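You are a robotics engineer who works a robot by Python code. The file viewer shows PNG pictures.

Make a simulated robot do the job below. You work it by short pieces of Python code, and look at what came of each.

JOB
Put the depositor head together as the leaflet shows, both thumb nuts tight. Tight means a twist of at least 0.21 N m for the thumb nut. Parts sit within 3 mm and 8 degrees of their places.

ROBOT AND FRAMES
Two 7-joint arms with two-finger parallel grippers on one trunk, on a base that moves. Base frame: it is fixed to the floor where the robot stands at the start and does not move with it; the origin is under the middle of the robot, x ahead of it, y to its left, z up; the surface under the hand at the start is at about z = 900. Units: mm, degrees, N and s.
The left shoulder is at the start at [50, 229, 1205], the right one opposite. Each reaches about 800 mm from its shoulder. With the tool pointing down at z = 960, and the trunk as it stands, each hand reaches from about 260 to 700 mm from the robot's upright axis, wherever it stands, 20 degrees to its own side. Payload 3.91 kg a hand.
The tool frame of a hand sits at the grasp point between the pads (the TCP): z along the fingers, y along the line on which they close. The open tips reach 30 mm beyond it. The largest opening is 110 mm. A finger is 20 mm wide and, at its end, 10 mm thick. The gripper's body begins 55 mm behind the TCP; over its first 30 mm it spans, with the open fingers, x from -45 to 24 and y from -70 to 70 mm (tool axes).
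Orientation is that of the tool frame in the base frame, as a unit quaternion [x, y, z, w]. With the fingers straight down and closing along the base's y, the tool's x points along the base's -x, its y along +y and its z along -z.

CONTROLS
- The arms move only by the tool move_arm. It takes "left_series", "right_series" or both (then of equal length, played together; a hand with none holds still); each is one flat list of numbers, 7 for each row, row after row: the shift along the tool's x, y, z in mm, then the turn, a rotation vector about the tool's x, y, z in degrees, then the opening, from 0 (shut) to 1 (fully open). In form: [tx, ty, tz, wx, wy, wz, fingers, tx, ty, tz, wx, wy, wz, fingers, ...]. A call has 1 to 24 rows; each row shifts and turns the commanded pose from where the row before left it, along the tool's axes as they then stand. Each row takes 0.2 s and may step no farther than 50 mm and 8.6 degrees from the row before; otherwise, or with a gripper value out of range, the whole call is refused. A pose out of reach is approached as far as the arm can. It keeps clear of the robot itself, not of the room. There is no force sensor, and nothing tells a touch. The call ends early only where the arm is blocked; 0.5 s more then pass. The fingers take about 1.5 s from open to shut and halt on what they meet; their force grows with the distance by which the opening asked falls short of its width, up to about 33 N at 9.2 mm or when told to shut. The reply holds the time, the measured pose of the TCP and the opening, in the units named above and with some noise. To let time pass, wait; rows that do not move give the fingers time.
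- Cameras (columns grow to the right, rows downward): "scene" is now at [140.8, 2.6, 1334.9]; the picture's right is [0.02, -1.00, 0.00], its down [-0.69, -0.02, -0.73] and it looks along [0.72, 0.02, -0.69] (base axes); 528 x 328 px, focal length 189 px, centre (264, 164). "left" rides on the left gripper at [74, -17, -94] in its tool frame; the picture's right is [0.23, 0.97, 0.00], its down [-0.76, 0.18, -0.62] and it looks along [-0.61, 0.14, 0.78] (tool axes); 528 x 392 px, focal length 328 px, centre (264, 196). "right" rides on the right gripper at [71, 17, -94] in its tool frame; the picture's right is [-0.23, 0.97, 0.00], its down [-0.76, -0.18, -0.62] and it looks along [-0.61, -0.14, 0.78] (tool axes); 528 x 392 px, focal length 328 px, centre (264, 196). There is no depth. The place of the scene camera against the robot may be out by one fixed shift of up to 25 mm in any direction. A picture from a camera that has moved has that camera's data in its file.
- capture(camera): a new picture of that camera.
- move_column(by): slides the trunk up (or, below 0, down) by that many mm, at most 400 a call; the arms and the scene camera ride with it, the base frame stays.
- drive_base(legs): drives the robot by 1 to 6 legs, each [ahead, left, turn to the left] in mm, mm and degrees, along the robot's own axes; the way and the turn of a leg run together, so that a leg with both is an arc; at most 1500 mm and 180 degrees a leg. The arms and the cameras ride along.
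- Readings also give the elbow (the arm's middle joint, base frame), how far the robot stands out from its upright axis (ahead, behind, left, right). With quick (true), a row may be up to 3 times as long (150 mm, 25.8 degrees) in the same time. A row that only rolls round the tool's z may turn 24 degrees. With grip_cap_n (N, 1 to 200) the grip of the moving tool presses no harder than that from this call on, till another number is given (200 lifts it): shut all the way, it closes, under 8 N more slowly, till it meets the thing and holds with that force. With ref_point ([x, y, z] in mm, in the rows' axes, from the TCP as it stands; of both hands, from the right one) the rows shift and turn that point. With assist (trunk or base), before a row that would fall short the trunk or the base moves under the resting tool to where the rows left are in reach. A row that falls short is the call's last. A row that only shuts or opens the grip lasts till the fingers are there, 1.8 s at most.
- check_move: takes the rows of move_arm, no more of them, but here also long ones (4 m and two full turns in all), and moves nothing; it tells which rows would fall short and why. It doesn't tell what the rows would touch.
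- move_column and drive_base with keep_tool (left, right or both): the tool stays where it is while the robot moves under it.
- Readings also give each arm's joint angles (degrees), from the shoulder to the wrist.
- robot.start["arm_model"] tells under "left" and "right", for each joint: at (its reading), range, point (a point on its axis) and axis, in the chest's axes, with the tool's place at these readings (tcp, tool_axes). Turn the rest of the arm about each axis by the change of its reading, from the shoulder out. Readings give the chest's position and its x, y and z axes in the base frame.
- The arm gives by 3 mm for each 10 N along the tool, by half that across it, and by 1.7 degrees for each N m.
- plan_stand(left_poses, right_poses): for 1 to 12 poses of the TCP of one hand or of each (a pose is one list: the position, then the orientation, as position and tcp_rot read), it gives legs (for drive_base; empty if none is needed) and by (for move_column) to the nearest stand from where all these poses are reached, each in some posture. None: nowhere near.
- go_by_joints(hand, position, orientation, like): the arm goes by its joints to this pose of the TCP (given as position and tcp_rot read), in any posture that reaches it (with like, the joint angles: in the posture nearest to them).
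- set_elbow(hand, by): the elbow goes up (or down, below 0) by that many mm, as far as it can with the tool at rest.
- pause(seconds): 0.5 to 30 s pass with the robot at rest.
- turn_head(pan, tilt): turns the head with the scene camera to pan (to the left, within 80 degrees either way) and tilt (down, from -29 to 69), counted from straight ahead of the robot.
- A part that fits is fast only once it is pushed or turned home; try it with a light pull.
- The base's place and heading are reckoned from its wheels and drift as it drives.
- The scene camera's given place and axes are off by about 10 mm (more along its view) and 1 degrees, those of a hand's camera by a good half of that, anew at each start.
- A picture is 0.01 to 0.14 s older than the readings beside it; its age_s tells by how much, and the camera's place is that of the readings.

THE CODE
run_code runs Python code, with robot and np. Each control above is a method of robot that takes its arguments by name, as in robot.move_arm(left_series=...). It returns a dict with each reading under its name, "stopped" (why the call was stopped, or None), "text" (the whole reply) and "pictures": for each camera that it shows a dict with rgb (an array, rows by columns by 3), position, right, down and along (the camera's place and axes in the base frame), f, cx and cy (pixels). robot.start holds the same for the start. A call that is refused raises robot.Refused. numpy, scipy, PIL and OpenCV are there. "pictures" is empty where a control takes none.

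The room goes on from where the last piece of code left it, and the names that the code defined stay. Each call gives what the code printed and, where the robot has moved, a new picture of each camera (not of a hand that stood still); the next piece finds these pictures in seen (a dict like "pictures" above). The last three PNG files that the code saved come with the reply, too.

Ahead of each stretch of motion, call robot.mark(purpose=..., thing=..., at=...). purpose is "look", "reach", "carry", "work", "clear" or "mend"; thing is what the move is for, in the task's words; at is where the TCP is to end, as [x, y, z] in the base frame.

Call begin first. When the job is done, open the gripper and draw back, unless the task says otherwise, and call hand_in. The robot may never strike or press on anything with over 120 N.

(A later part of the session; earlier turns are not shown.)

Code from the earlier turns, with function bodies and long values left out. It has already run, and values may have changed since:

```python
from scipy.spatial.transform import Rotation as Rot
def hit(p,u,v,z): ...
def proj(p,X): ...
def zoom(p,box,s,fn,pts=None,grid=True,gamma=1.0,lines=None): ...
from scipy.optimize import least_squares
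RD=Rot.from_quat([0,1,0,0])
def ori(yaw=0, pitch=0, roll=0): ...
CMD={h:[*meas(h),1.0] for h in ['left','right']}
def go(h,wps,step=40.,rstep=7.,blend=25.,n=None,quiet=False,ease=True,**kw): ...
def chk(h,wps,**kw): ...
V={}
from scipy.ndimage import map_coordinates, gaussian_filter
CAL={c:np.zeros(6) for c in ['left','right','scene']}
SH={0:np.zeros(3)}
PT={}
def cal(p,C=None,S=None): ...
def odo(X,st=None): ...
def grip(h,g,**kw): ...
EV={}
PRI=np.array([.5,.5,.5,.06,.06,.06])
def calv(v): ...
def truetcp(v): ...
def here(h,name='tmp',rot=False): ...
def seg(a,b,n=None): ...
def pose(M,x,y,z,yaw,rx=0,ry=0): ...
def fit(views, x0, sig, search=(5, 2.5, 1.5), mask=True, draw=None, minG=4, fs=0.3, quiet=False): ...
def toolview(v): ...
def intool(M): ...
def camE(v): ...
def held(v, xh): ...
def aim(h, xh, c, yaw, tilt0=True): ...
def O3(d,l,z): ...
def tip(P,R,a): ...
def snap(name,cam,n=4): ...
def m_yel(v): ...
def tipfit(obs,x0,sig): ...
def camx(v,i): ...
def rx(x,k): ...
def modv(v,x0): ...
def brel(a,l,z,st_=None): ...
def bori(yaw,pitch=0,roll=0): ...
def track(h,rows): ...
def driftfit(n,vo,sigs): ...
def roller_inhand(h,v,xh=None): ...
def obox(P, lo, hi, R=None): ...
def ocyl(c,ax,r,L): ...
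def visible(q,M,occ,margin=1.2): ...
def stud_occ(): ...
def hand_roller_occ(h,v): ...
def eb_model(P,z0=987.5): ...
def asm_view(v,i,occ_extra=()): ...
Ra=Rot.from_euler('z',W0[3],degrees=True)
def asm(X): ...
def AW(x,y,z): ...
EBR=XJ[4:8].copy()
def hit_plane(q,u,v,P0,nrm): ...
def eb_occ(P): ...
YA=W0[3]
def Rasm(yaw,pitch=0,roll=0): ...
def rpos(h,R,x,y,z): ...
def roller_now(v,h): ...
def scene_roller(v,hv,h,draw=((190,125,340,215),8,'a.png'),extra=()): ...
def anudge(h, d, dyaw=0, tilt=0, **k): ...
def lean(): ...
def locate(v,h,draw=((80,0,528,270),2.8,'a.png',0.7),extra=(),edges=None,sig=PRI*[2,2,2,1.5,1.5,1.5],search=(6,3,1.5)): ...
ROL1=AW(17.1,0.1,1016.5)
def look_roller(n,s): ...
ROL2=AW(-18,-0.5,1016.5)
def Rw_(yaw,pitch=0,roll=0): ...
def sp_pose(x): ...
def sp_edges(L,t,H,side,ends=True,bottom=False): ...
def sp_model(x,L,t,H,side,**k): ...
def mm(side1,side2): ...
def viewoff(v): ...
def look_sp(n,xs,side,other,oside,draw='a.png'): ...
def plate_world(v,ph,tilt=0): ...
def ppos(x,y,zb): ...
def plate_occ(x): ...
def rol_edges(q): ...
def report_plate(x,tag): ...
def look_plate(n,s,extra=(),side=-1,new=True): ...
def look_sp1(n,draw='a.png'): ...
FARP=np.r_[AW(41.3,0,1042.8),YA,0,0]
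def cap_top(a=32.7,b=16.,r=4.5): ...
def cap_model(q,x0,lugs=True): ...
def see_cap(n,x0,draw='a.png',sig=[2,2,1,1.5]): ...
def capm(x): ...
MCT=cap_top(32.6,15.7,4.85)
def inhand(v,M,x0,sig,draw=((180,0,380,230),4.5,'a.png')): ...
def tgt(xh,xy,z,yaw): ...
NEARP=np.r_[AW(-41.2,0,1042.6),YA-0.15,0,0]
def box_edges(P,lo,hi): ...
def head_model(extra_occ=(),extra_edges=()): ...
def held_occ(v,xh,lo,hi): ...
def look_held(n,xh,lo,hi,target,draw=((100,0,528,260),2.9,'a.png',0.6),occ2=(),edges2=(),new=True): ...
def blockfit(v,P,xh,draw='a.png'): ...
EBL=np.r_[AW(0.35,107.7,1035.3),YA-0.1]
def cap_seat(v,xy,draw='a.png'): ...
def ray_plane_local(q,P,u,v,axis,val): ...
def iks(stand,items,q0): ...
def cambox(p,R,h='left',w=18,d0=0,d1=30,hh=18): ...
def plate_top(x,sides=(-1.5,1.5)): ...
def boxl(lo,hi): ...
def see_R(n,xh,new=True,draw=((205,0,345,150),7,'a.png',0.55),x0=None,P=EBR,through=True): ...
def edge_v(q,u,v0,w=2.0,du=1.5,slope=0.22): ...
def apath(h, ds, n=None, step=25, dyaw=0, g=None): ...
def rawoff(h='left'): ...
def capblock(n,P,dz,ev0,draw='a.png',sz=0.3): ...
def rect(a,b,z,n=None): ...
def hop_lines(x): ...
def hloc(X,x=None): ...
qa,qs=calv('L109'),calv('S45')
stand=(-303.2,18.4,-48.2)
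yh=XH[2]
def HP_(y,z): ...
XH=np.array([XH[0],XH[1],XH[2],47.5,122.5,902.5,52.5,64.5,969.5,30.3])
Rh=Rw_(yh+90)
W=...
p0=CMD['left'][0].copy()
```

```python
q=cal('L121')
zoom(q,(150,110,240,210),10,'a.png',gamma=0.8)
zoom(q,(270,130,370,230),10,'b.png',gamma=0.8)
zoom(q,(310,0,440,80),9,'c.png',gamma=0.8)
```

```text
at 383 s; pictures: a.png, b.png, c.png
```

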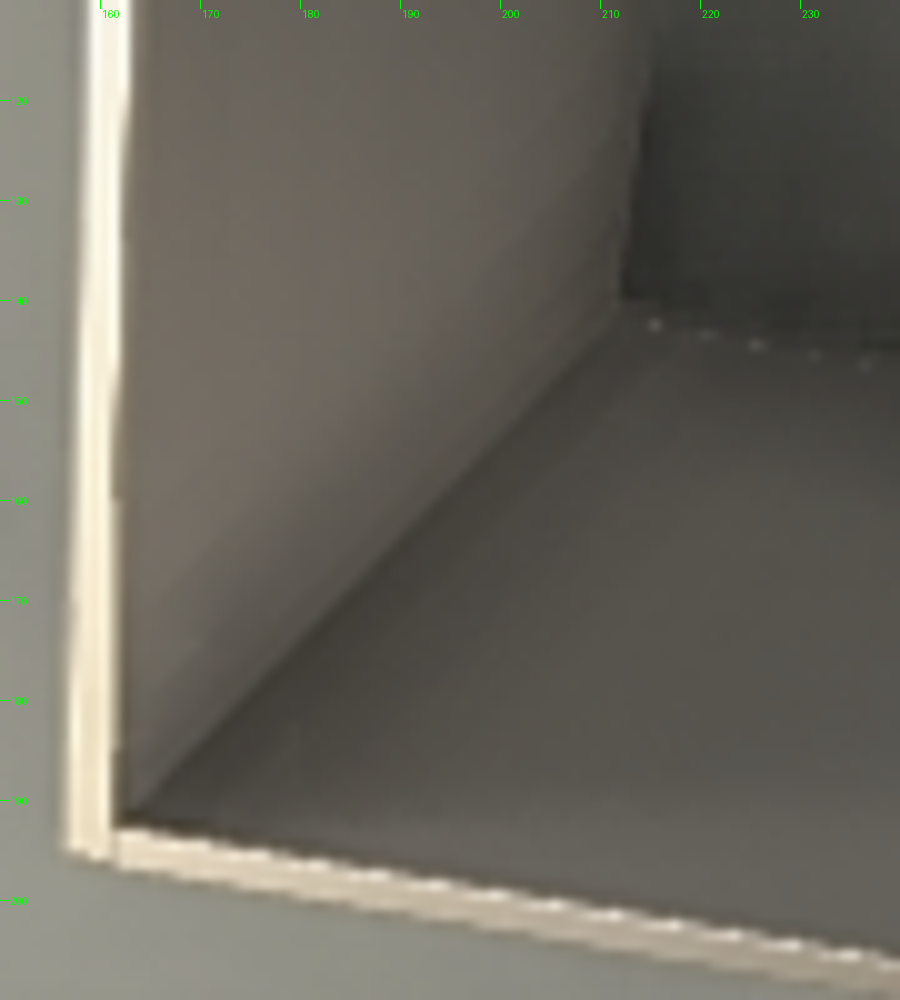

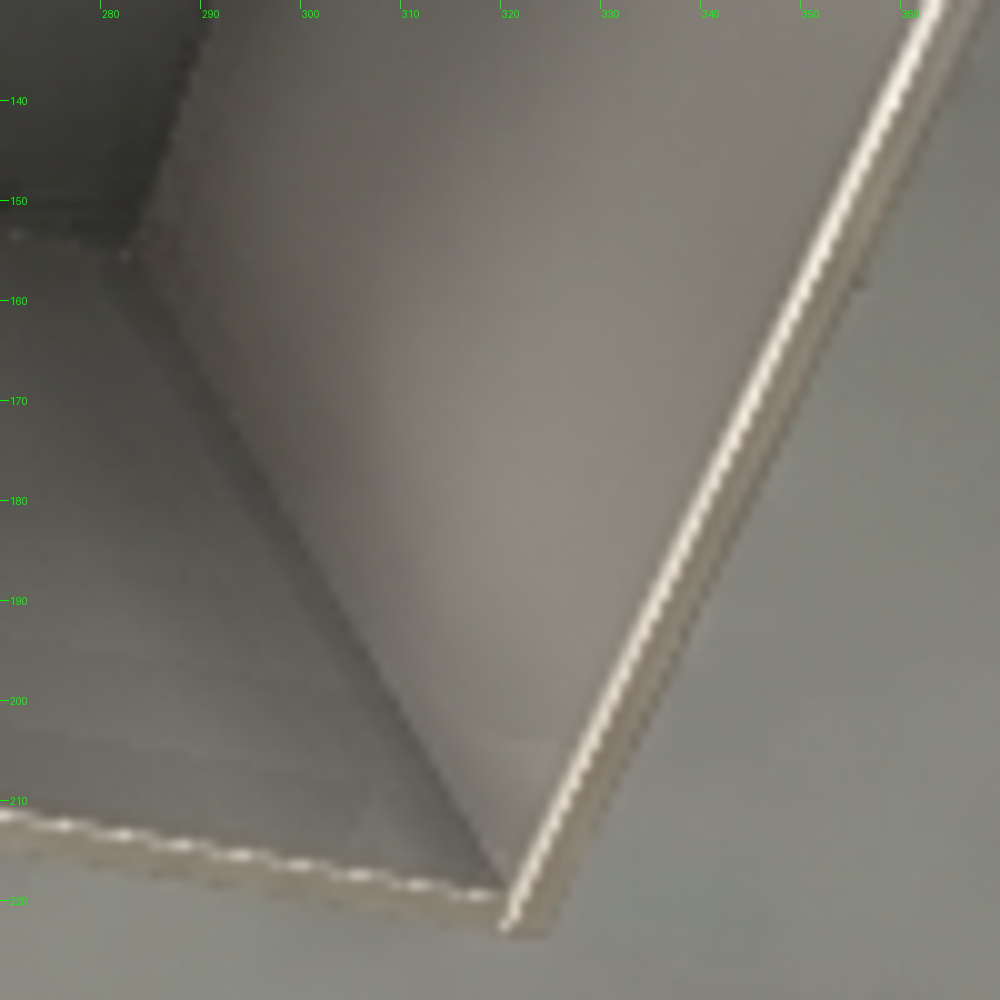

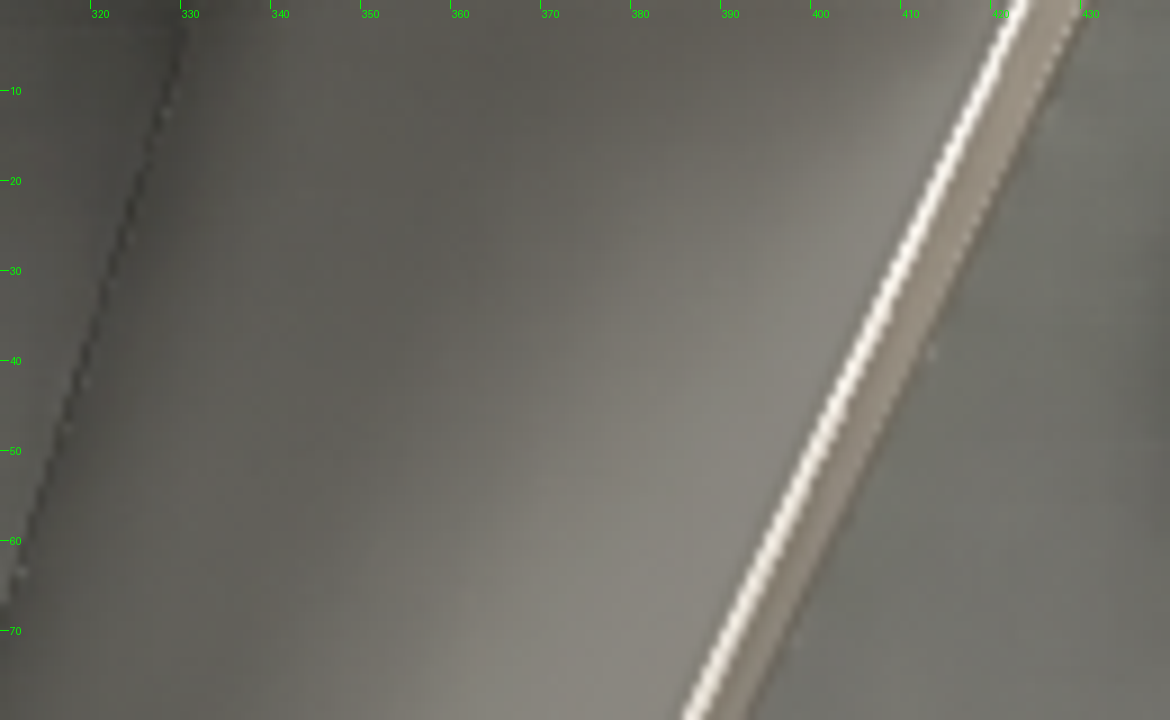

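```python
def edge_u(q,v,u0,w=2.0,dv=3,slope=0.0,sign=0):
    im=gaussian_filter(q['rgb'].astype(float).mean(2),0.4); s=np.arange(-w,w+.01,0.05); vs=np.arange(-dv,dv+.01,0.5)
    f=lambda o:np.mean([map_coordinates(im,[np.full(len(s),v+a-0.5),u0+s+o+slope*a-0.5],order=3) for a in vs],0)
    g=f(.5)-f(-.5); j=np.argmax(np.abs(g) if sign==0 else sign*g); return u0+s[j]
q=cal('L121')
farO=[(edge_u(q,v,161.3-v*0.025,2.5,3,-0.025,1),v) for v in (6,40,80,120,160,188)]
nearO=[(edge_u(q,v,430.6-v*0.476,2,3,-0.476,-1),v) for v in (6,40,80,120,160)]
print(farO,nearO)
yc=fit([m_yel('L121')],[*PT['yelR'],10.9,4.5,7.5],[3,3,.01,.1,.1,.1],search=(6,3,1.5),draw={0:((440,0,528,70),8,'a.png')})
uvy=proj(q,yc[:3]); 
yc0=fit([(qa,m_yel('L109')[1])],[*PT['yelR'],10.9,4.5,7.5],[3,3,.01,.1,.1,.1],search=(3,1.5))
def camv(v,e): p=V[v]; return cal(p,{**CAL,p['cam']:CAL[p['cam']]+e})
def linres(q,A,B,uvs):
    a,b=proj(q,A),proj(q,B); d=(b-a)/np.linalg.norm(b-a); return (np.array(uvs)-a)@np.array([-d[1],d[0]])
def f(x):
    cx,cy,yw,ra,rb,rz,ia,ib,ba,hy=x[:10]; H=lambda *P:pose(np.array(P,float),cx,cy,0,yw)
    q1=camv('L109',EV['L109']+x[10:16]); q2=camv('L121',x[16:22]); o=[]
    o.append((proj(q1,H([0,hy,902.5],[0,-hy,902.5],[-ba,-rb,902.5],[-ba,rb,902.5],[-ra,-rb,rz-.4],[-ra,rb,rz-.4],[-ia,-ib,rz],[-ia,ib,rz]))-[(236.5,214.0),(61.1,154.7),(103.7,147.5),(213.2,186.3),(79.9,166.5),(212.6,210.8),(83.0,171.0),(208.6,212.4)]).ravel()/np.repeat([.2,.2,.4,.4,.4,.4,.6,.6],2))
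    o.append((proj(q2,H([ra,rb,rz-.4],[-ra,rb,rz-.4],[ia,ib,rz],[-ia,ib,rz]))-[(156.4,195.2),(324.6,224.0),(161.3,192.6),(320.6,219.0)]).ravel()/.4)
    o.append(linres(q2,*H([ra,-rb+30,rz-.4],[ra,rb,rz-.4]),farO)/.4); o.append(linres(q2,*H([-ra,-rb+30,rz-.4],[-ra,rb,rz-.4]),nearO)/.4)
    o.append((proj(q2,x[22:25])-uvy)/.3); o.append((proj(q1,x[22:25])-proj(qa,yc0[:3]))/.3)
    o+=[x[10:16]/PRI,x[16:22]/PRI/[3,3,3,1.5,1.5,1.5],[(hy-107.7)/.15,(x[24]-925.1)/.7]]
    return np.concatenate(o)
s=least_squares(f,np.r_[XH[:3],52,64.5,969,49,61.5,30.3,107.7,np.zeros(12),PT['yelR']]); xs=s.x
with np.printoptions(precision=2): print(xs,'\n',np.sqrt(np.diag(np.linalg.inv(s.jac.T@s.jac))),'\n',s.fun.round(1))
```

```text
[(np.float64(161.35), 6), (np.float64(160.65), 40), (np.float64(160.0), 80), (np.float64(158.8), 120), (np.float64(157.7), 160), (np.float64(156.8), 188)] [(np.float64(427.79400000000004), 6), (np.float64(411.46), 40), (np.float64(392.27000000000004), 80), (np.float64(373.08000000000004), 120), (np.float64(353.7900000000001), 160)]
fit [ 701.48 -159.67  925.1    10.9     4.43    7.52] +- [0.05 0.04 0.01 0.04 0.04 0.08] [(86, 0.1)]
fit [ 699.22 -158.51  925.1    10.95    4.39    7.54] +- [0.08 0.07 0.01 0.06 0.07 0.1 ] [(85, 0.13)]
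[ 820.42 -125.78   -8.69   51.54   64.8   969.2    48.45   61.55   30.39  107.61   -0.05    0.2    -0.22   -0.01   -0.01   -0.01    0.28    1.13
   -0.83   -0.     -0.      0.01  699.89 -158.93  924.56] 
 [0.69 0.62 0.08 0.16 0.2  0.37 0.21 0.27 0.47 0.13 0.48 0.44 0.44 0.05 0.05 0.05 0.72 0.61 0.67 0.08 0.08 0.08 0.65 0.61 0.4 ] 
 [ 0.3 -0.1 -0.6 -0.1  0.2  0.   0.6  0.3  0.   0.4 -0.1  0.3  0.1 -0.6 -0.1 -0.4  0.1  0.6 -1.8 -1.6  1.4 -0.2  1.1  0.9  0.8  0.2 -0.9 -0.7 -0.7
 -0.4 -0.3 -0.1  0.1  0.3  0.8  0.1  0.1 -0.1  0.2 -0.1  0.4 -0.4 -0.2 -0.2 -0.2  0.2  0.8 -0.6 -0.  -0.   0.1 -0.6 -0.8]
at 383 s; pictures: a.png
```

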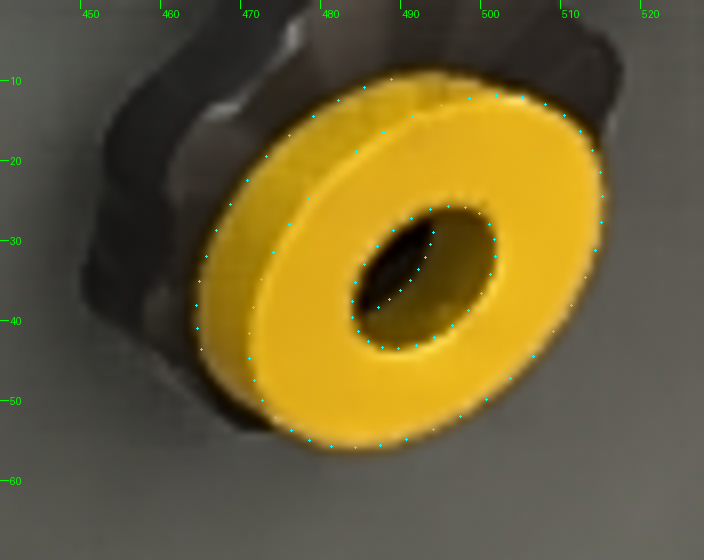

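```python
XH=np.array([*xs[:3],47.5,122.5,902.5,51.55,64.8,969.2,30.4]); EV['L121']=xs[16:22].copy(); PT['yelR']=xs[22:25].copy()
p,R=truetcp('L121'); print('tcp in hopper frame',hloc(p),(R*RD.inv()).as_euler('ZYX',degrees=True)-[XH[2]+90,0,0],rawoff())
d=np.array([XH[0],XH[1],983])-p; dy=XH[2]+90-(R*RD.inv()).as_euler('ZYX',degrees=True)[0]
Z=Rot.from_euler('z',-SH[11][2],degrees=True); p0,R0,_=CMD['left']; d=Z.apply(d)
go('left',[(p0+[d[0],d[1],-9],Rot.from_euler('z',dy,degrees=True)*R0,1),(p0+d,None,1)],step=10,blend=2)
here('left','L122',rot=True); snap('L122','left',6); print(lean(),rawoff())
zoom(camv('L122',EV['L121']),(60,0,528,260),2.7,'a.png',lines=hop_lines(XH),gamma=0.8)
```

```text
tcp in hopper frame [  -1.4    0.8 1017.4] [-0.2 -0.1  0.1] [ 1.5 -0.2  1.5]
left at [ 794.6 -112.5  982.4] err [-0.5  0.3  0.8] rot err [-0.1 -0.1  0.3] gap 110.1 J [89.0, 45.2, -98.6, 26.2, -82.0, 85.3, -58.9] elb [568.8, 83.3, 1196.5] t 384.5
([0.0, 0.0], 1202.2) [ 2.2 -0.4  0.7]
at 384 s; pictures: scene, left, a.png
```

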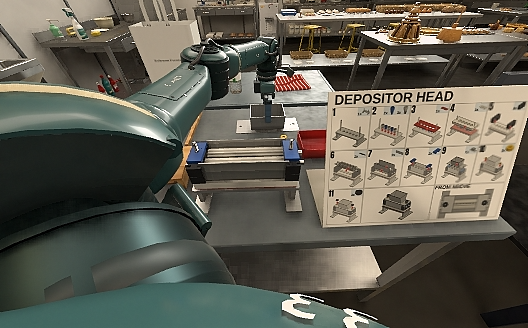

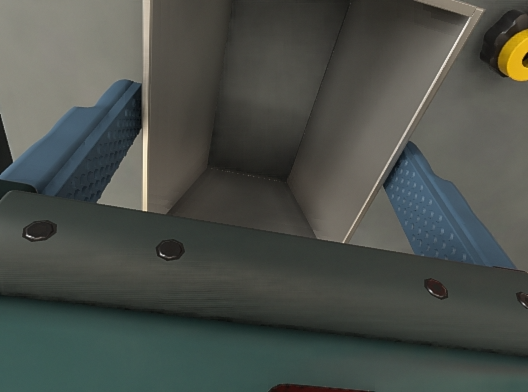

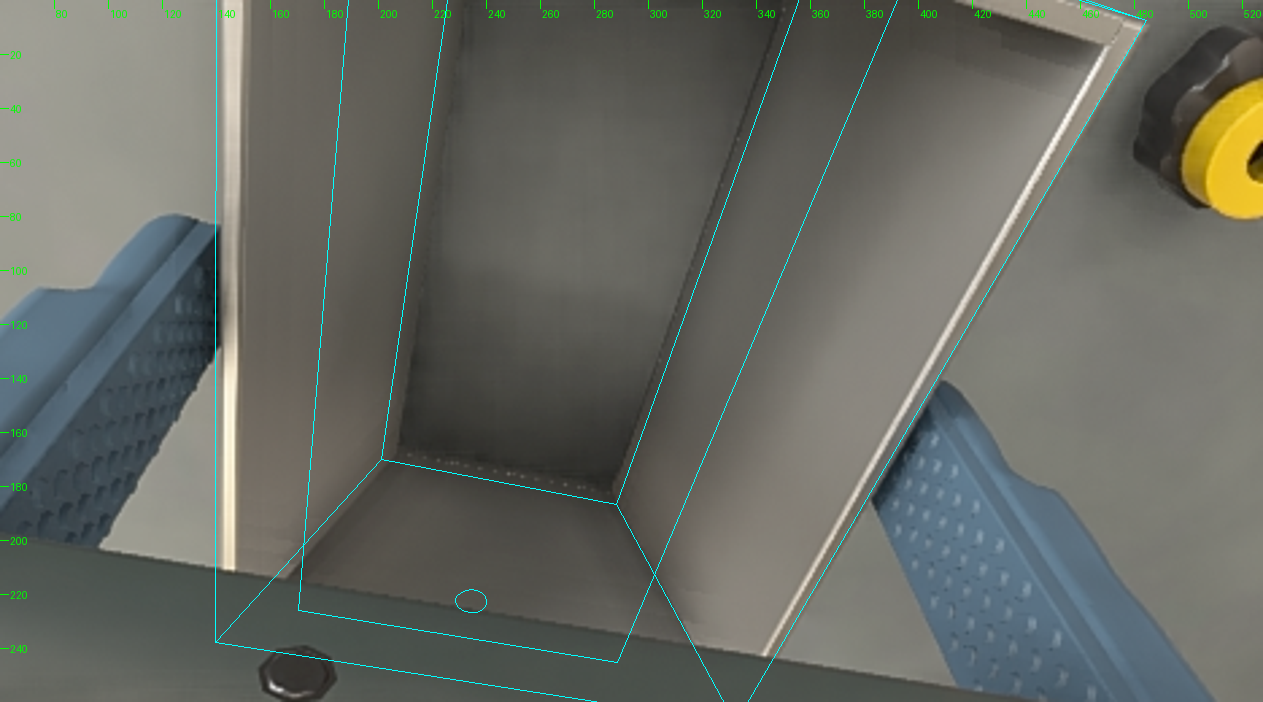

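```python
# hopper frame: origin at the middle of the flange's underside; rim 69.2 above
RZ=69.2
MH=np.concatenate([seg([51.55,-64,RZ-.4],[51.55,40,RZ-.4],40),seg([-51.55,-64,RZ-.4],[-51.55,40,RZ-.4],40),
   seg([-47,-61.55,RZ],[-20,-61.55,RZ],14),seg([48.5,-61,RZ+.2],[48.5,40,RZ+.2],20)])
def hop_inhand(n,x0,sig=[1.5,1.5,1.5,.7,.5,.5],draw=((120,0,528,260),3,'a.png',0.8),M=None):
    M=MH if M is None else M
    return fit([(toolview(n),lambda x:intool(pose(M,*x)))],x0,sig,search=(4,2,1.5),minG=2.5,draw={0:draw})
hx=hop_inhand('L122',[0,0,-83,-90,0,0],sig=[1.5,1.5,1.5,.7,.15,.15])
```

```text
fit [  0.02  -0.36 -82.89 -90.06   0.12   0.  ] +- [0.12 0.14 0.1  0.07 0.11 0.15] [(53, 0.18)]
at 384 s; pictures: a.png
```

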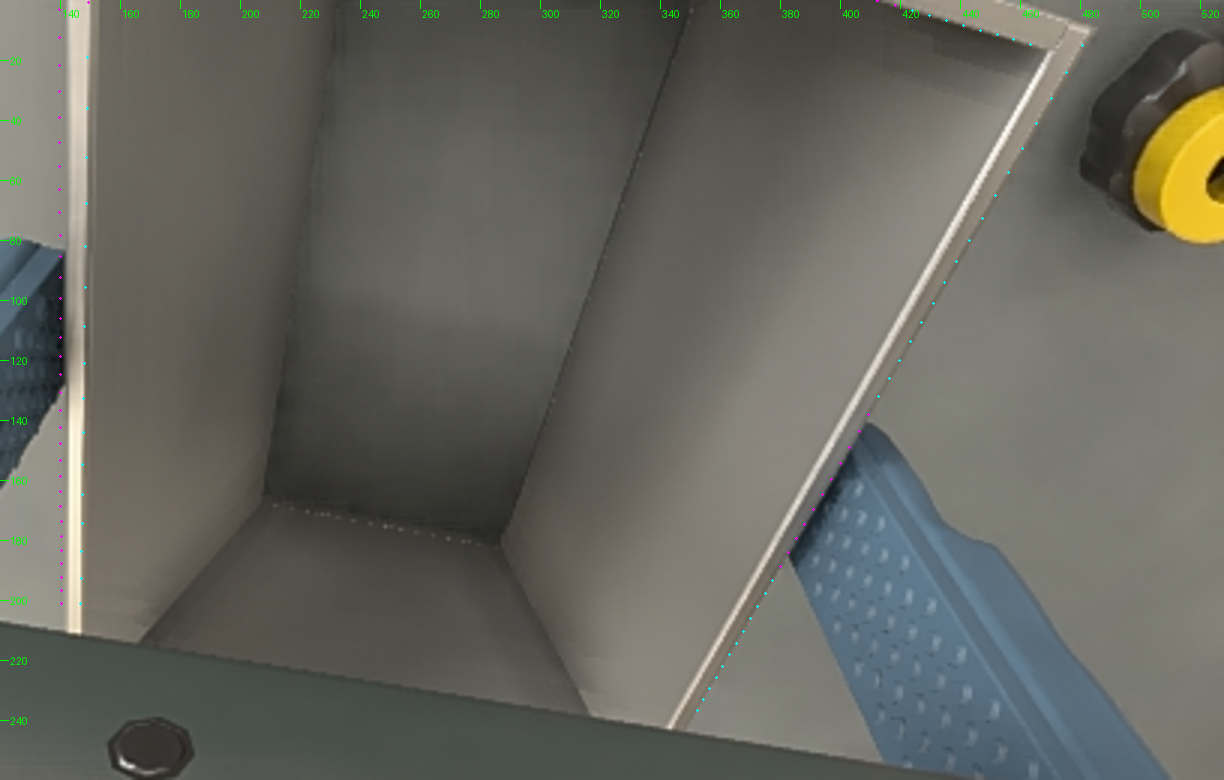

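```python
grip('left',0.5)
here('left','L123',rot=True); snap('L123','left',6); snap('S49','scene',6); print(lean(),rawoff())
MH=np.concatenate([seg([51.3,-64,RZ-.4],[51.3,40,RZ-.4],40),seg([-51.3,-64,RZ-.4],[-51.3,40,RZ-.4],40),seg([-47,-61.55,RZ],[-20,-61.55,RZ],14)])
hx=hop_inhand('L123',[0,-0.7,-83.3,-90,0,0],sig=[1.5,1.5,1.5,.7,.15,.15])
```

```text
gap 103.4 t 385.5
([0.0, 0.0], 1202.2) [ 2.3 -0.5  0.7]
fit [ -0.04   0.09 -83.49 -89.93   0.07  -0.01] +- [0.12 0.13 0.1  0.07 0.1  0.15] [(54, 0.2)]
at 386 s; pictures: scene, left, a.png
```

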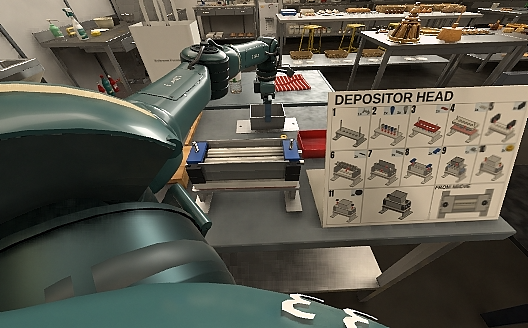

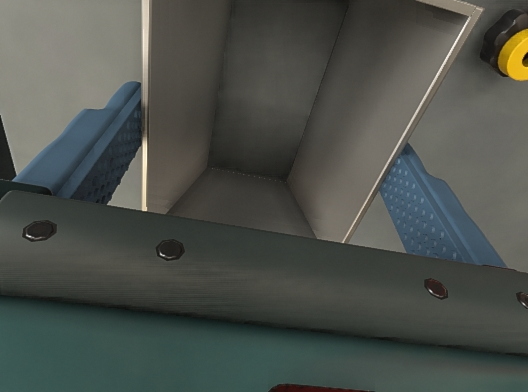

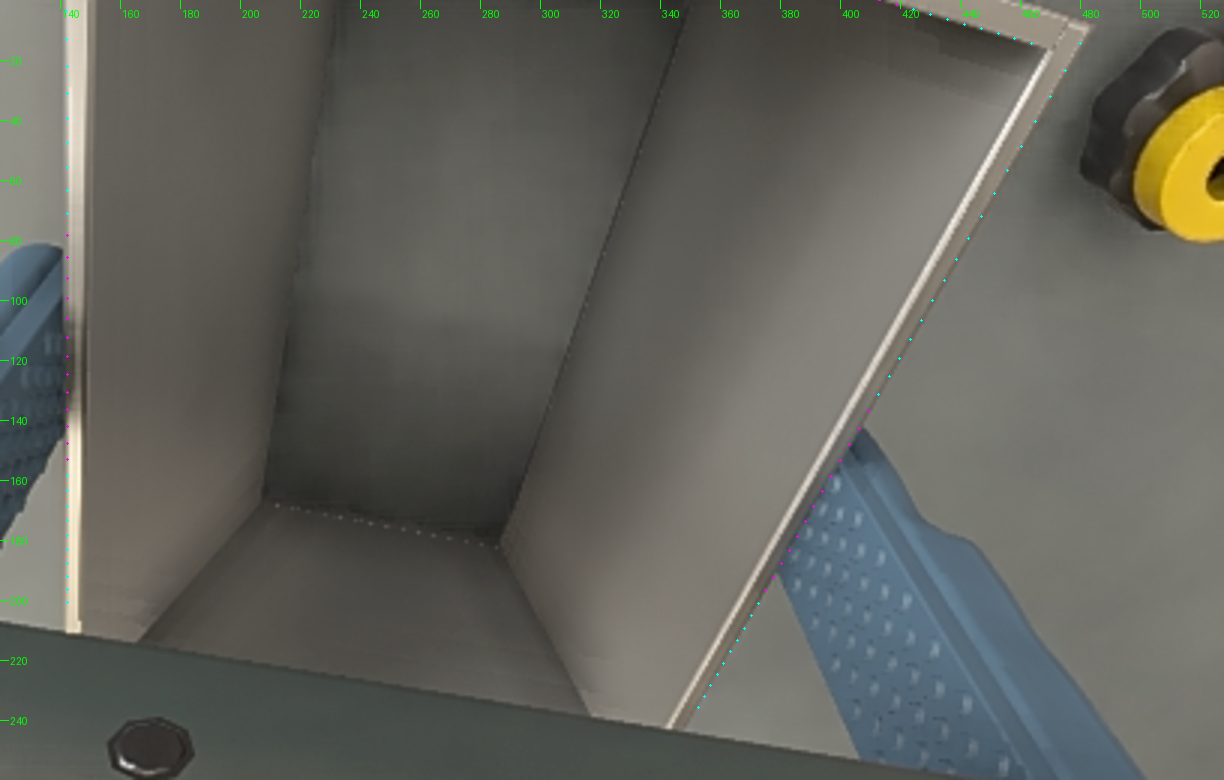

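```python
for n in ['L112','L113','L114','L115','L117','L121']: print(n,Ra.inv().apply(viewoff(n)).round(1))
hx=np.array([0,0.1,-83.4,-89.93,0,0.])
HC=np.array([0.2,0.3])
def htg(xy,z,yaw=YA-0.1): return aim('left',hx,AW(xy[0],xy[1],z),yaw)
p,R=htg([2.0,0.0],1082)
robot.mark(purpose='carry',thing='hopper',at=[float(v) for v in htg(HC,1043.5)[0]])
p0=CMD['left'][0].copy()
go('left',[(p0+[0,0,45],None,0.5),(htg([215,-22],1062)[0],None,0.5),(htg([120,-2],1090)[0],R,0.5),(htg([12,0],1090)[0],R,0.5),(p,R,0.5)],step=24,blend=25)
here('left','L124',rot=True); snap('L124','left',6); snap('S50','scene',8); print(lean(),rawoff())
zoom(cal('L124'),(0,0,528,260),2.4,'a.png',gamma=0.8)
zoom(cal('S50'),(170,60,330,200),7,'b.png',gamma=0.8)
```

```text
L112 [-1.5  0.5  0.5]
L113 [-1.1  2.  -0.9]
L114 [-0.8  1.2 -1. ]
L115 [-0.2  0.8  0.6]
L117 [ 0.2  0.7 -1.4]
L121 [-0.4  0.3  1.4]
left at [ 500.4   35.2 1166.8] err [ 1.4 -0.6  1.4] rot err [ 0.1 -0.1 -0.2] gap 103.4 J [120.8, 84.3, -88.3, 125.3, -67.5, 114.1, 3.1] elb [568.8, 296.6, 1227.5] t 389.9
([0.4, -0.1], 1200.1) [ 0.6 -0.4 -1. ]
at 390 s; pictures: scene, left, a.png, b.png
```

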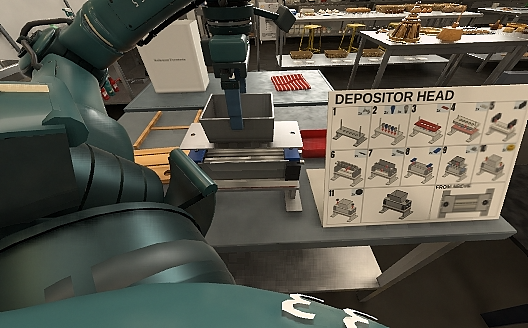

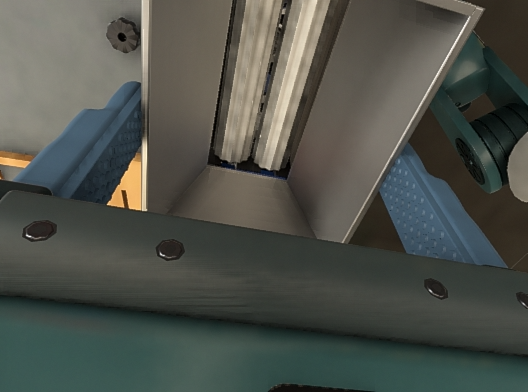

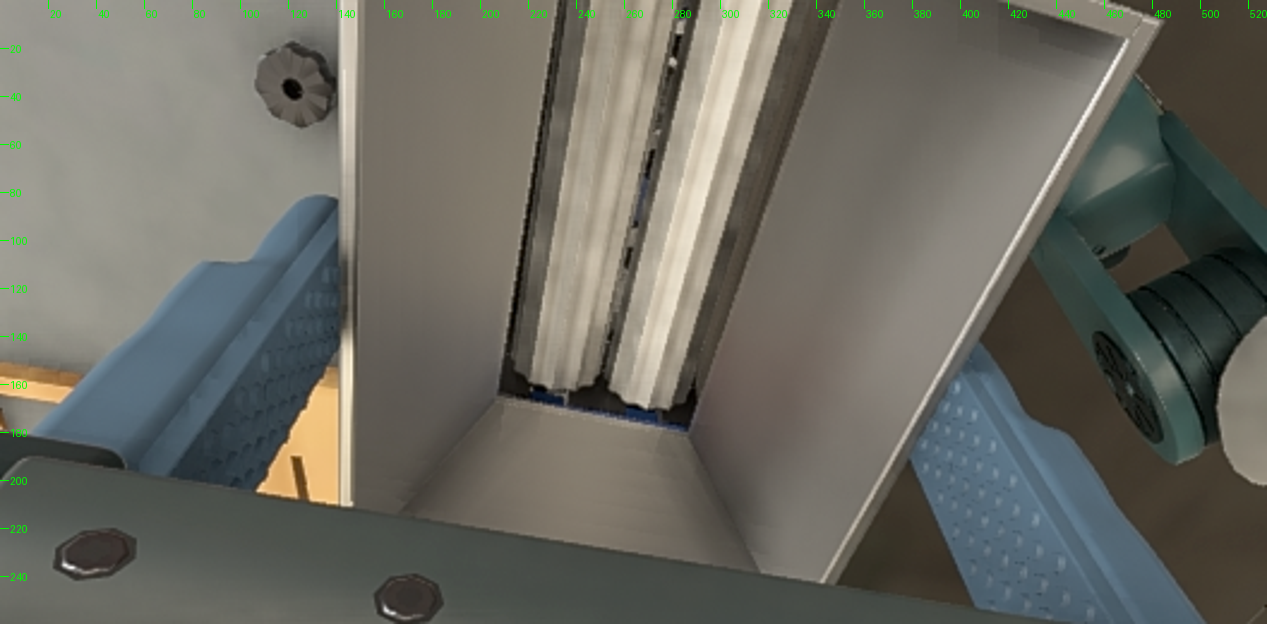

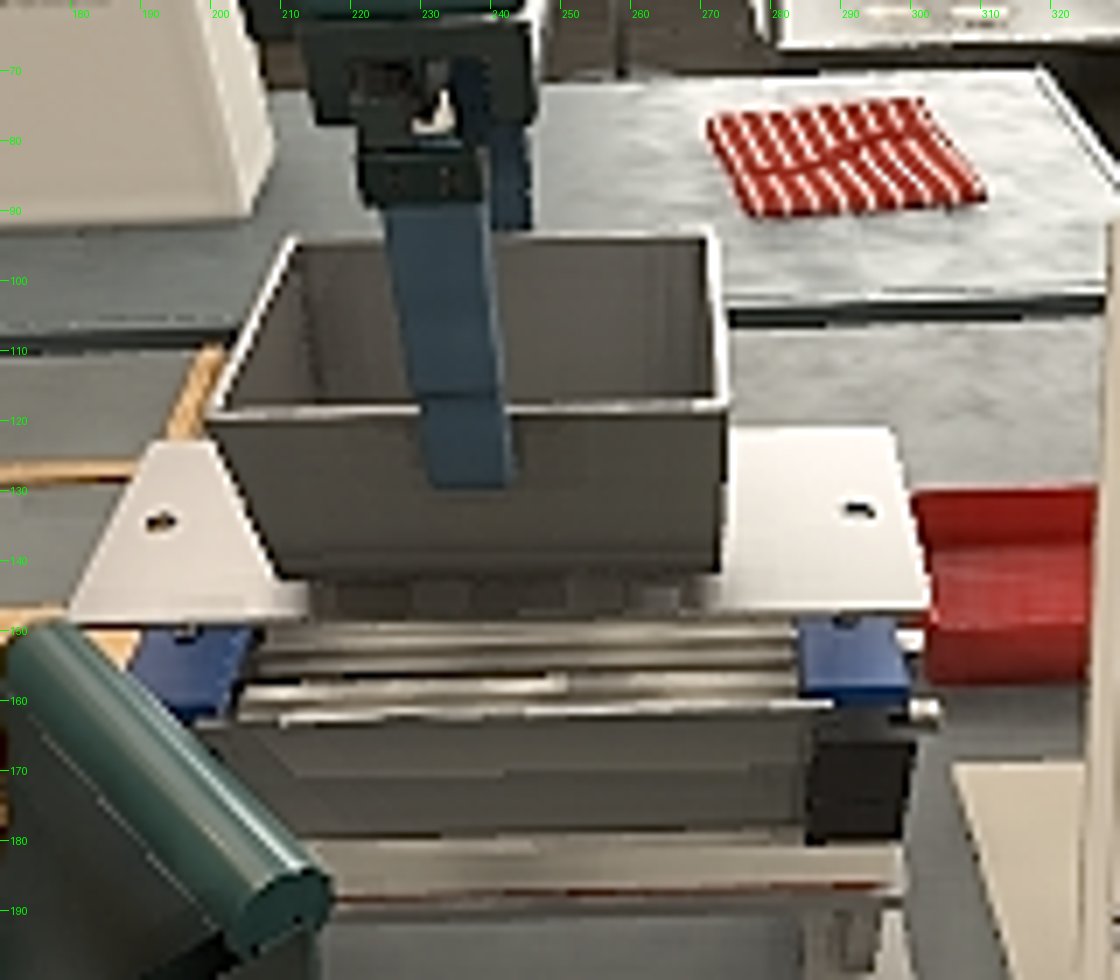

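```python
hx2=hop_inhand('L124',hx,sig=[1.5,1.5,1.5,.7,.15,.15],draw=((120,0,528,260),3,'d.png',0.8))
q=cal('L124'); c,R=held('L124',hx); print(asm(c),R.as_euler('ZYX',degrees=True)-[YA,0,0])
print(ROL1,ROL2,asm(PT['nut1']))
def notch_lines(P,side):
    y=side*15.8
    L=[np.array([[x,y,0],[x,y,-12.]]) for x in(-24.2,-10.7,10.7,24.2)]+[np.array([[-33,y,0],[33,y,0.]])]
    return [pose(l,*P) for l in L]
zoom(q,(195,135,305,195),11,'a.png',gamma=0.5)
zoom(q,(195,135,305,195),11,'b.png',gamma=0.5,lines=notch_lines(EBL,-1)+[np.array([AW(0,-60,1016.5),AW(0,90,1016.5)])])
zoom(q,(95,10,150,65),12,'c.png',gamma=0.7,pts=[PT['nut1']])
```

```text
fit [ -0.47   0.1  -83.28 -90.17  -0.08   0.  ] +- [0.12 0.13 0.1  0.07 0.11 0.15] [(53, 0.11)]
[   3.6    0.  1083.4] [-0.3 -0.   0.1]
[ 528.1   -5.2 1016.5] [ 493.5    1.  1016.5] [141.3  44.6 915.7]
at 390 s; pictures: a.png, b.png, c.png
```

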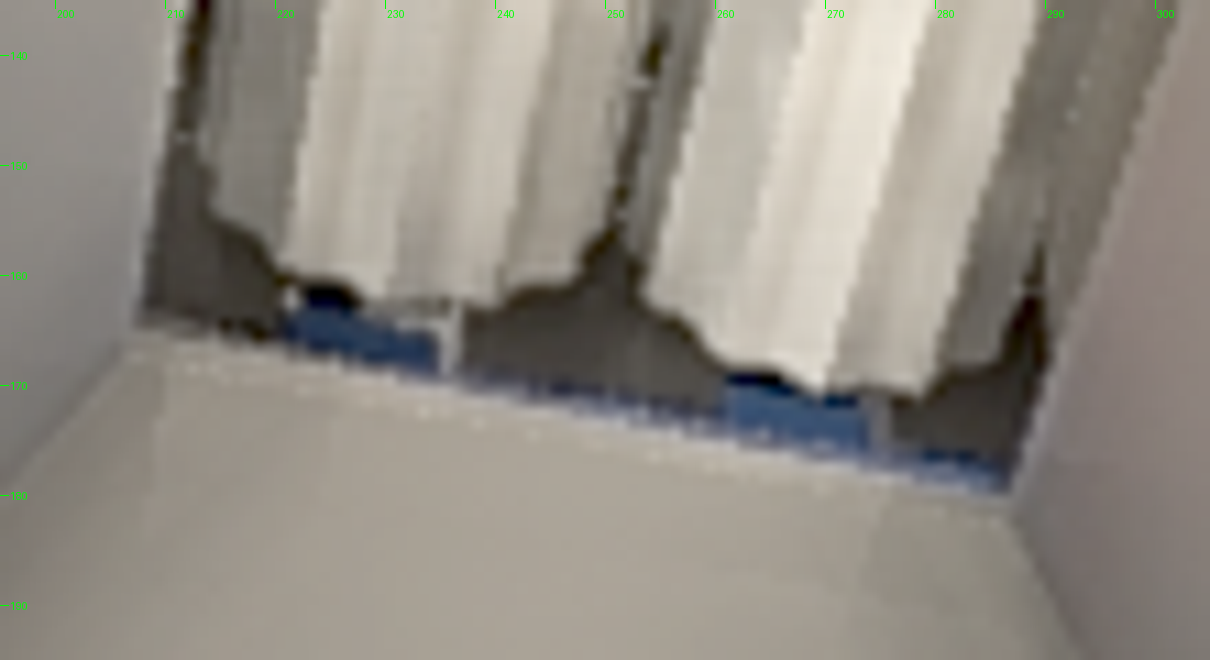

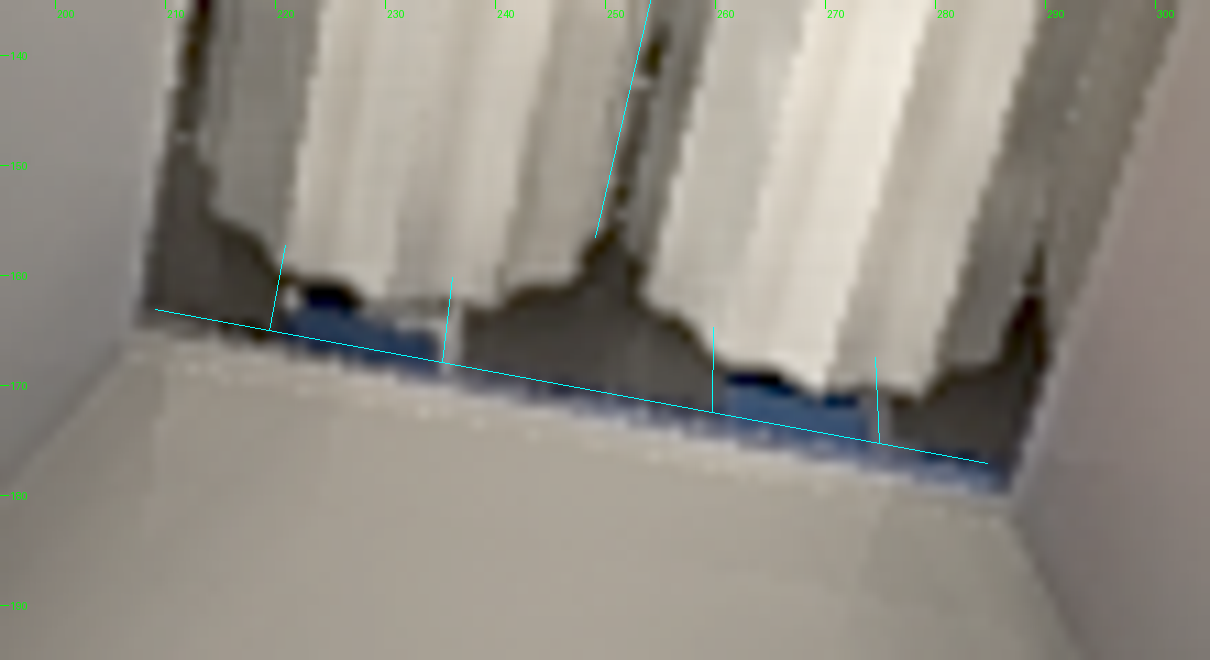

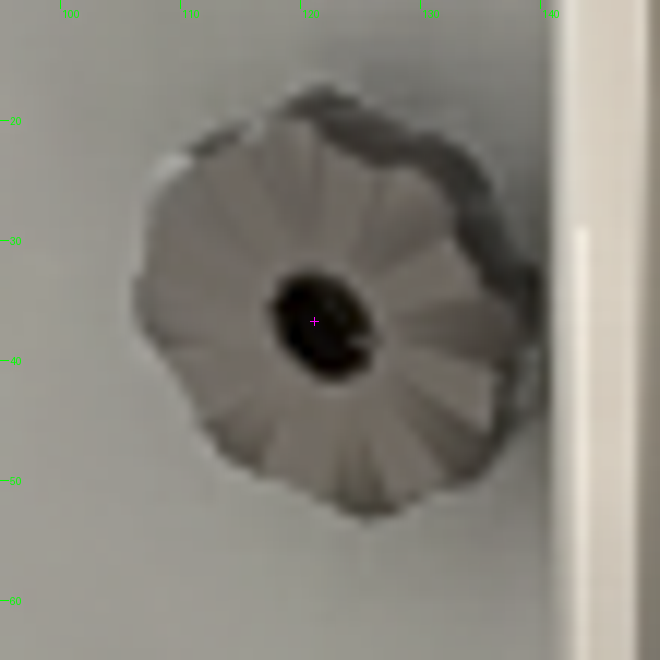

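```python
CAPL=np.r_[AW(0.3,108.2,1043.5),YA]; CAPR=np.r_[AW(-0.6,-107.2,1043.6),YA]
def scene_static(n,hop=None):
    q=cal(n)
    E=[pose(MCT[np.linalg.norm(MCT[:,0,:2],axis=1)>8],*P) for P in(CAPL,CAPR)]+[eb_model(EBR)]
    occ=eb_occ(EBL)+eb_occ(EBR)+plate_occ(NEARP)+plate_occ(FARP)+[obox(P,[-33,-16,-8],[33,16,0]) for P in(CAPL,CAPR)]+(hop or [])
    M=np.concatenate(E); M=M[visible(q,M,occ,margin=0.5)]; uv=proj(q,M[:,0])
    return M[~((uv[:,1]-147>(uv[:,0]-177)*1.0-3)&(uv[:,0]<222))]
for n in ['S48']:
    M=scene_static(n); EV[n]=fit([(camE(n),lambda x:M)],EV['S45'],[2,2,2,.3,.3,.3],search=(2,1.5,1),minG=3,draw={0:((180,125,310,190),9.5,'a.png',0.8)})
    print([proj(calv(n),PT[k]).round(1) for k in('sLtop','sRtop')])
zoom(calv('S48'),(183,133,213,163),25,'b.png',pts=[PT['sLtop']]); zoom(calv('S48'),(277,130,307,160),25,'c.png',pts=[PT['sRtop']])
```

```text
fit [ 3.27  0.63  0.57 -0.02  0.13  0.41] +- [1.38 1.3  0.61 0.18 0.17 0.09] [(157, 0.18)]
[array([193.9, 142.7]), array([291.4, 139.9])]
at 390 s; pictures: a.png, b.png, c.png
```

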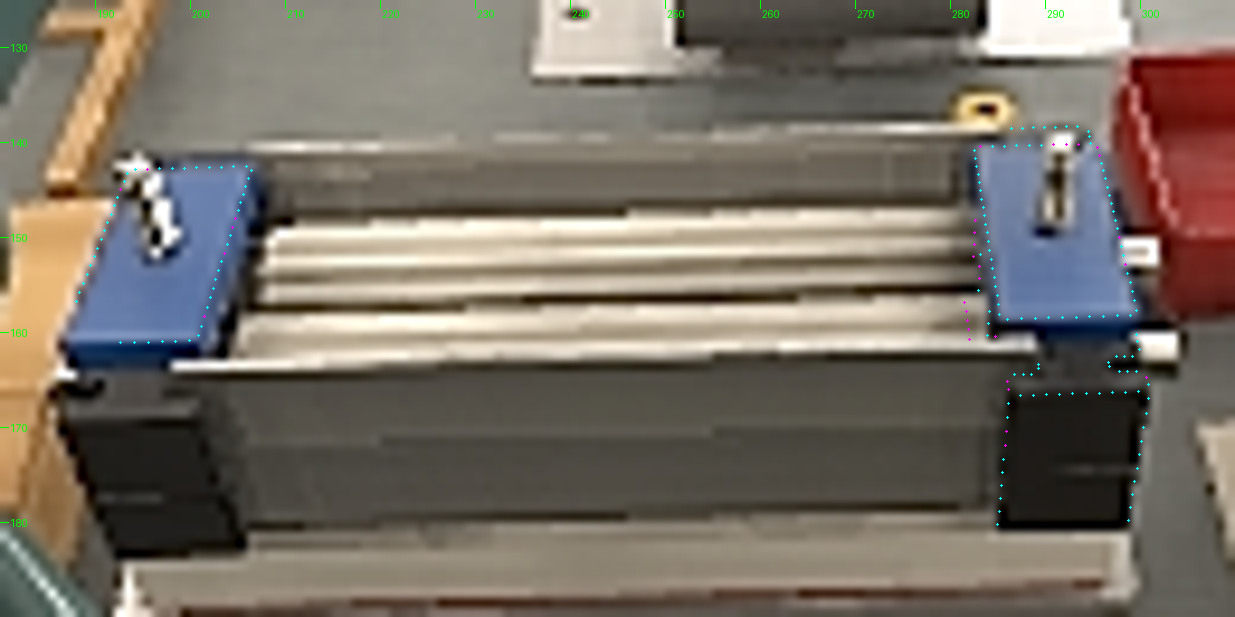

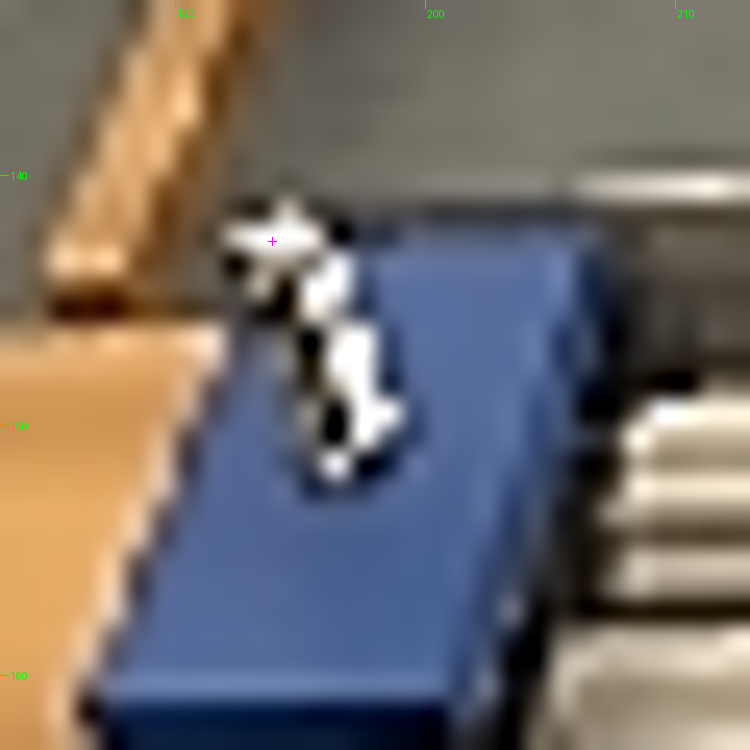

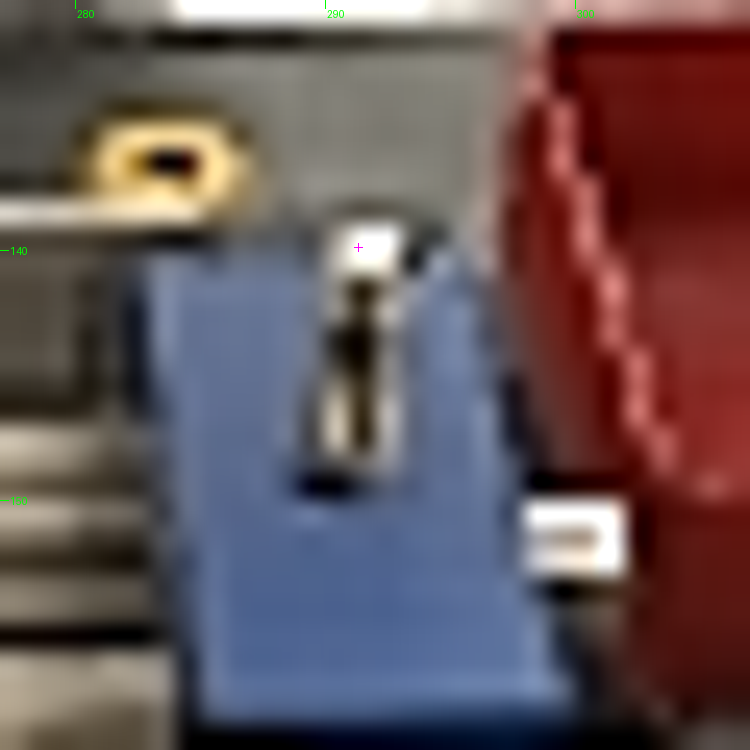

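```python
def hop_scene(n,c,R,ev0,draw='a.png'):
    occ=[obox(c,[-47.5,-122.5,0],[47.5,122.5,2.5],R),obox(c,[-31,-64.8,0],[31,64.8,69],R),obox(c,[-40,-64.8,30],[51,64.8,69],R)]
    M=scene_static(n,occ); q=cal(n)
    F=np.concatenate([seg([-47.5,-122,2.5],[-47.5,-70,2.5],14),seg([-47.5,70,2.5],[-47.5,122,2.5],14),seg([-47,-122.5,2.5],[47,-122.5,2.5],24),seg([-47,122.5,2.5],[47,122.5,2.5],24),seg([47.5,-121,2.5],[47.5,-82,2.5],12),seg([47.5,103,2.5],[47.5,121,2.5],6)])
    e=R.as_euler('ZYX',degrees=True); x0=np.r_[ev0,c,e[0],e[2],e[1]]
    x=fit([(camE(n),lambda x:np.concatenate([M,pose(F,*x[6:])]))],x0,[.7,.7,.7,.1,.1,.1,3,3,.5,.4,.3,.15],search=(2,1.5,1),minG=3,draw={0:((170,110,310,190),9,draw,0.8)})
    EV[n]=x[:6]; print('flange asm',asm(x[6:9]).round(2),'yaw',round(x[9]-YA,2),x[10:].round(2)); return x
x=hop_scene('S50',c,R,EV['S48'])
q=calv('S50')
for uv in[(192.9,134.5),(292.7,132.8)]: print(asm(hit(q,*uv,c[2]+2)).round(1))
print(asm(PT['sLtop']),asm(PT['sRtop']))
```

```text
fit [   3.37    0.53    0.56   -0.02    0.12    0.4   512.47   -3.72 1083.41  -11.86    0.18   -0.07] +- [0.51 0.49 0.47 0.07 0.07 0.08 0.53 0.33 0.35 0.23 0.18 0.13] [(192, 0.12)]
flange asm [   1.5   -1.5 1083.4] yaw -0.66 [ 0.2 -0.1]
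[   5.1  106.3 1085.4]
[   0.8 -108.2 1085.4]
[   0.5  108.3 1068.4] [   0.2 -106.8 1068.5]
at 390 s; pictures: a.png
```

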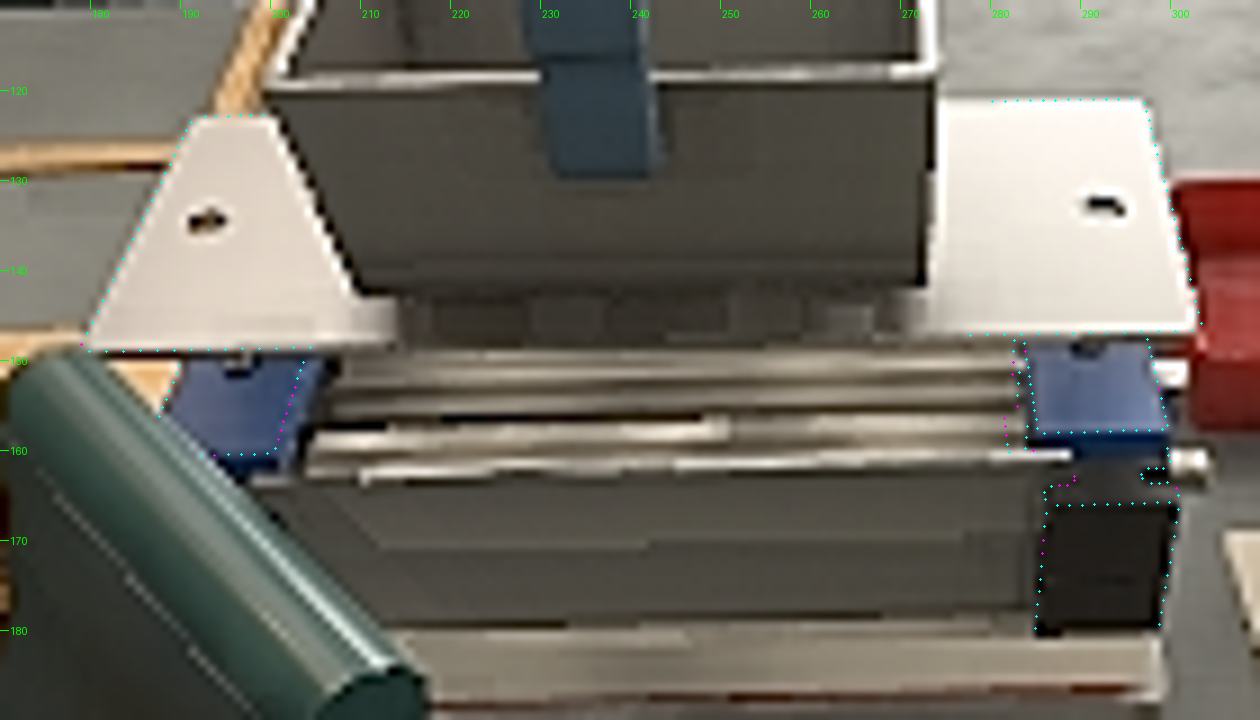

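```python
def rectify(q,z,xs,ys):
    X,Y=np.meshgrid(xs,ys); P=np.array([AW(0,0,z)])+Ra.apply(np.c_[X.ravel(),Y.ravel(),0*X.ravel()]); uv=proj(q,P)
    g=q['rgb'].astype(float).mean(2); return map_coordinates(g,[uv[:,1]-.5,uv[:,0]-.5],order=3).reshape(X.shape),((uv[:,1]>1)&(uv[:,0]>1)&(uv[:,0]<527)).reshape(X.shape)
def flute_dir(q,x0,x1,y0,y1,z=1030):
    xs=np.arange(x0-3,x1+3,0.1); ys=np.arange(y0,y1,1.); I,ok=rectify(q,z,xs,ys); G=np.gradient(gaussian_filter(I,(1,4)),axis=1); sc=[]
    an=np.arange(-1.5,1.5,0.02)
    for a in an:
        sh=(ys-ys.mean())*np.tan(np.radians(a))/0.1; j=np.arange(30,len(xs)-30)
        sc.append((np.mean([np.interp(j-s,np.arange(len(xs)),G[i]) for i,s in enumerate(sh)],0)**2).sum())
    return round(an[np.argmax(sc)],2),ok.all()
q=cal('L124')
print(flute_dir(q,-30,-4,-30,80),flute_dir(q,5,30,-30,80),flute_dir(q,-30,30,-30,80))
for n in ['L112','L115']:
    q2=calv(n); print(n,flute_dir(q2,-28,-6,-80,10),flute_dir(q2,6,26,-60,60))
```

```text
(np.float64(0.42), np.True_) (np.float64(0.36), np.False_) (np.float64(0.42), np.False_)
L112 (np.float64(0.32), np.True_) (np.float64(0.32), np.True_)
L115 (np.float64(0.44), np.True_) (np.float64(0.46), np.False_)
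at 390 s; pictures: none, as the robot has not moved
```

```python
anudge('left',[-3.1,1.1,-8.5],0.7,n=3)
here('left','L125',rot=True); snap('L125','left',8); snap('S51','scene',8); print(lean(),rawoff())
q=cal('L125'); c,R=held('L125',hx); print(asm(c),R.as_euler('ZYX',degrees=True)-[YA,0,0]); print(flute_dir(q,-28,-4,-30,80),flute_dir(q,5,27,-25,80))
zoom(q,(195,135,305,195),11,'b.png',gamma=0.5,lines=notch_lines(EBL,-1))
zoom(q,(95,10,150,65),12,'c.png',gamma=0.7,pts=[PT['nut1']])
x=hop_scene('S51',c-[0,0,1],R,EV['S50'])
```

```text
([0.4, 0.0], 1200.1) [-0.1 -0.1 -1.4]
[   1.1    0.7 1075.3] [0.3 0.  0.1]
(np.float64(0.48), np.True_) (np.float64(0.46), np.True_)
fit [   3.45    0.45    1.14   -0.05    0.13    0.36  510.43   -2.65 1074.83  -11.36    0.31   -0.03] +- [0.51 0.5  0.49 0.07 0.07 0.08 0.55 0.35 0.37 0.24 0.19 0.13] [(180, 0.15)]
flange asm [  -0.7   -0.8 1074.8] yaw -0.16 [ 0.3 -0. ]
at 391 s; pictures: scene, left, b.png, c.png, a.png
```

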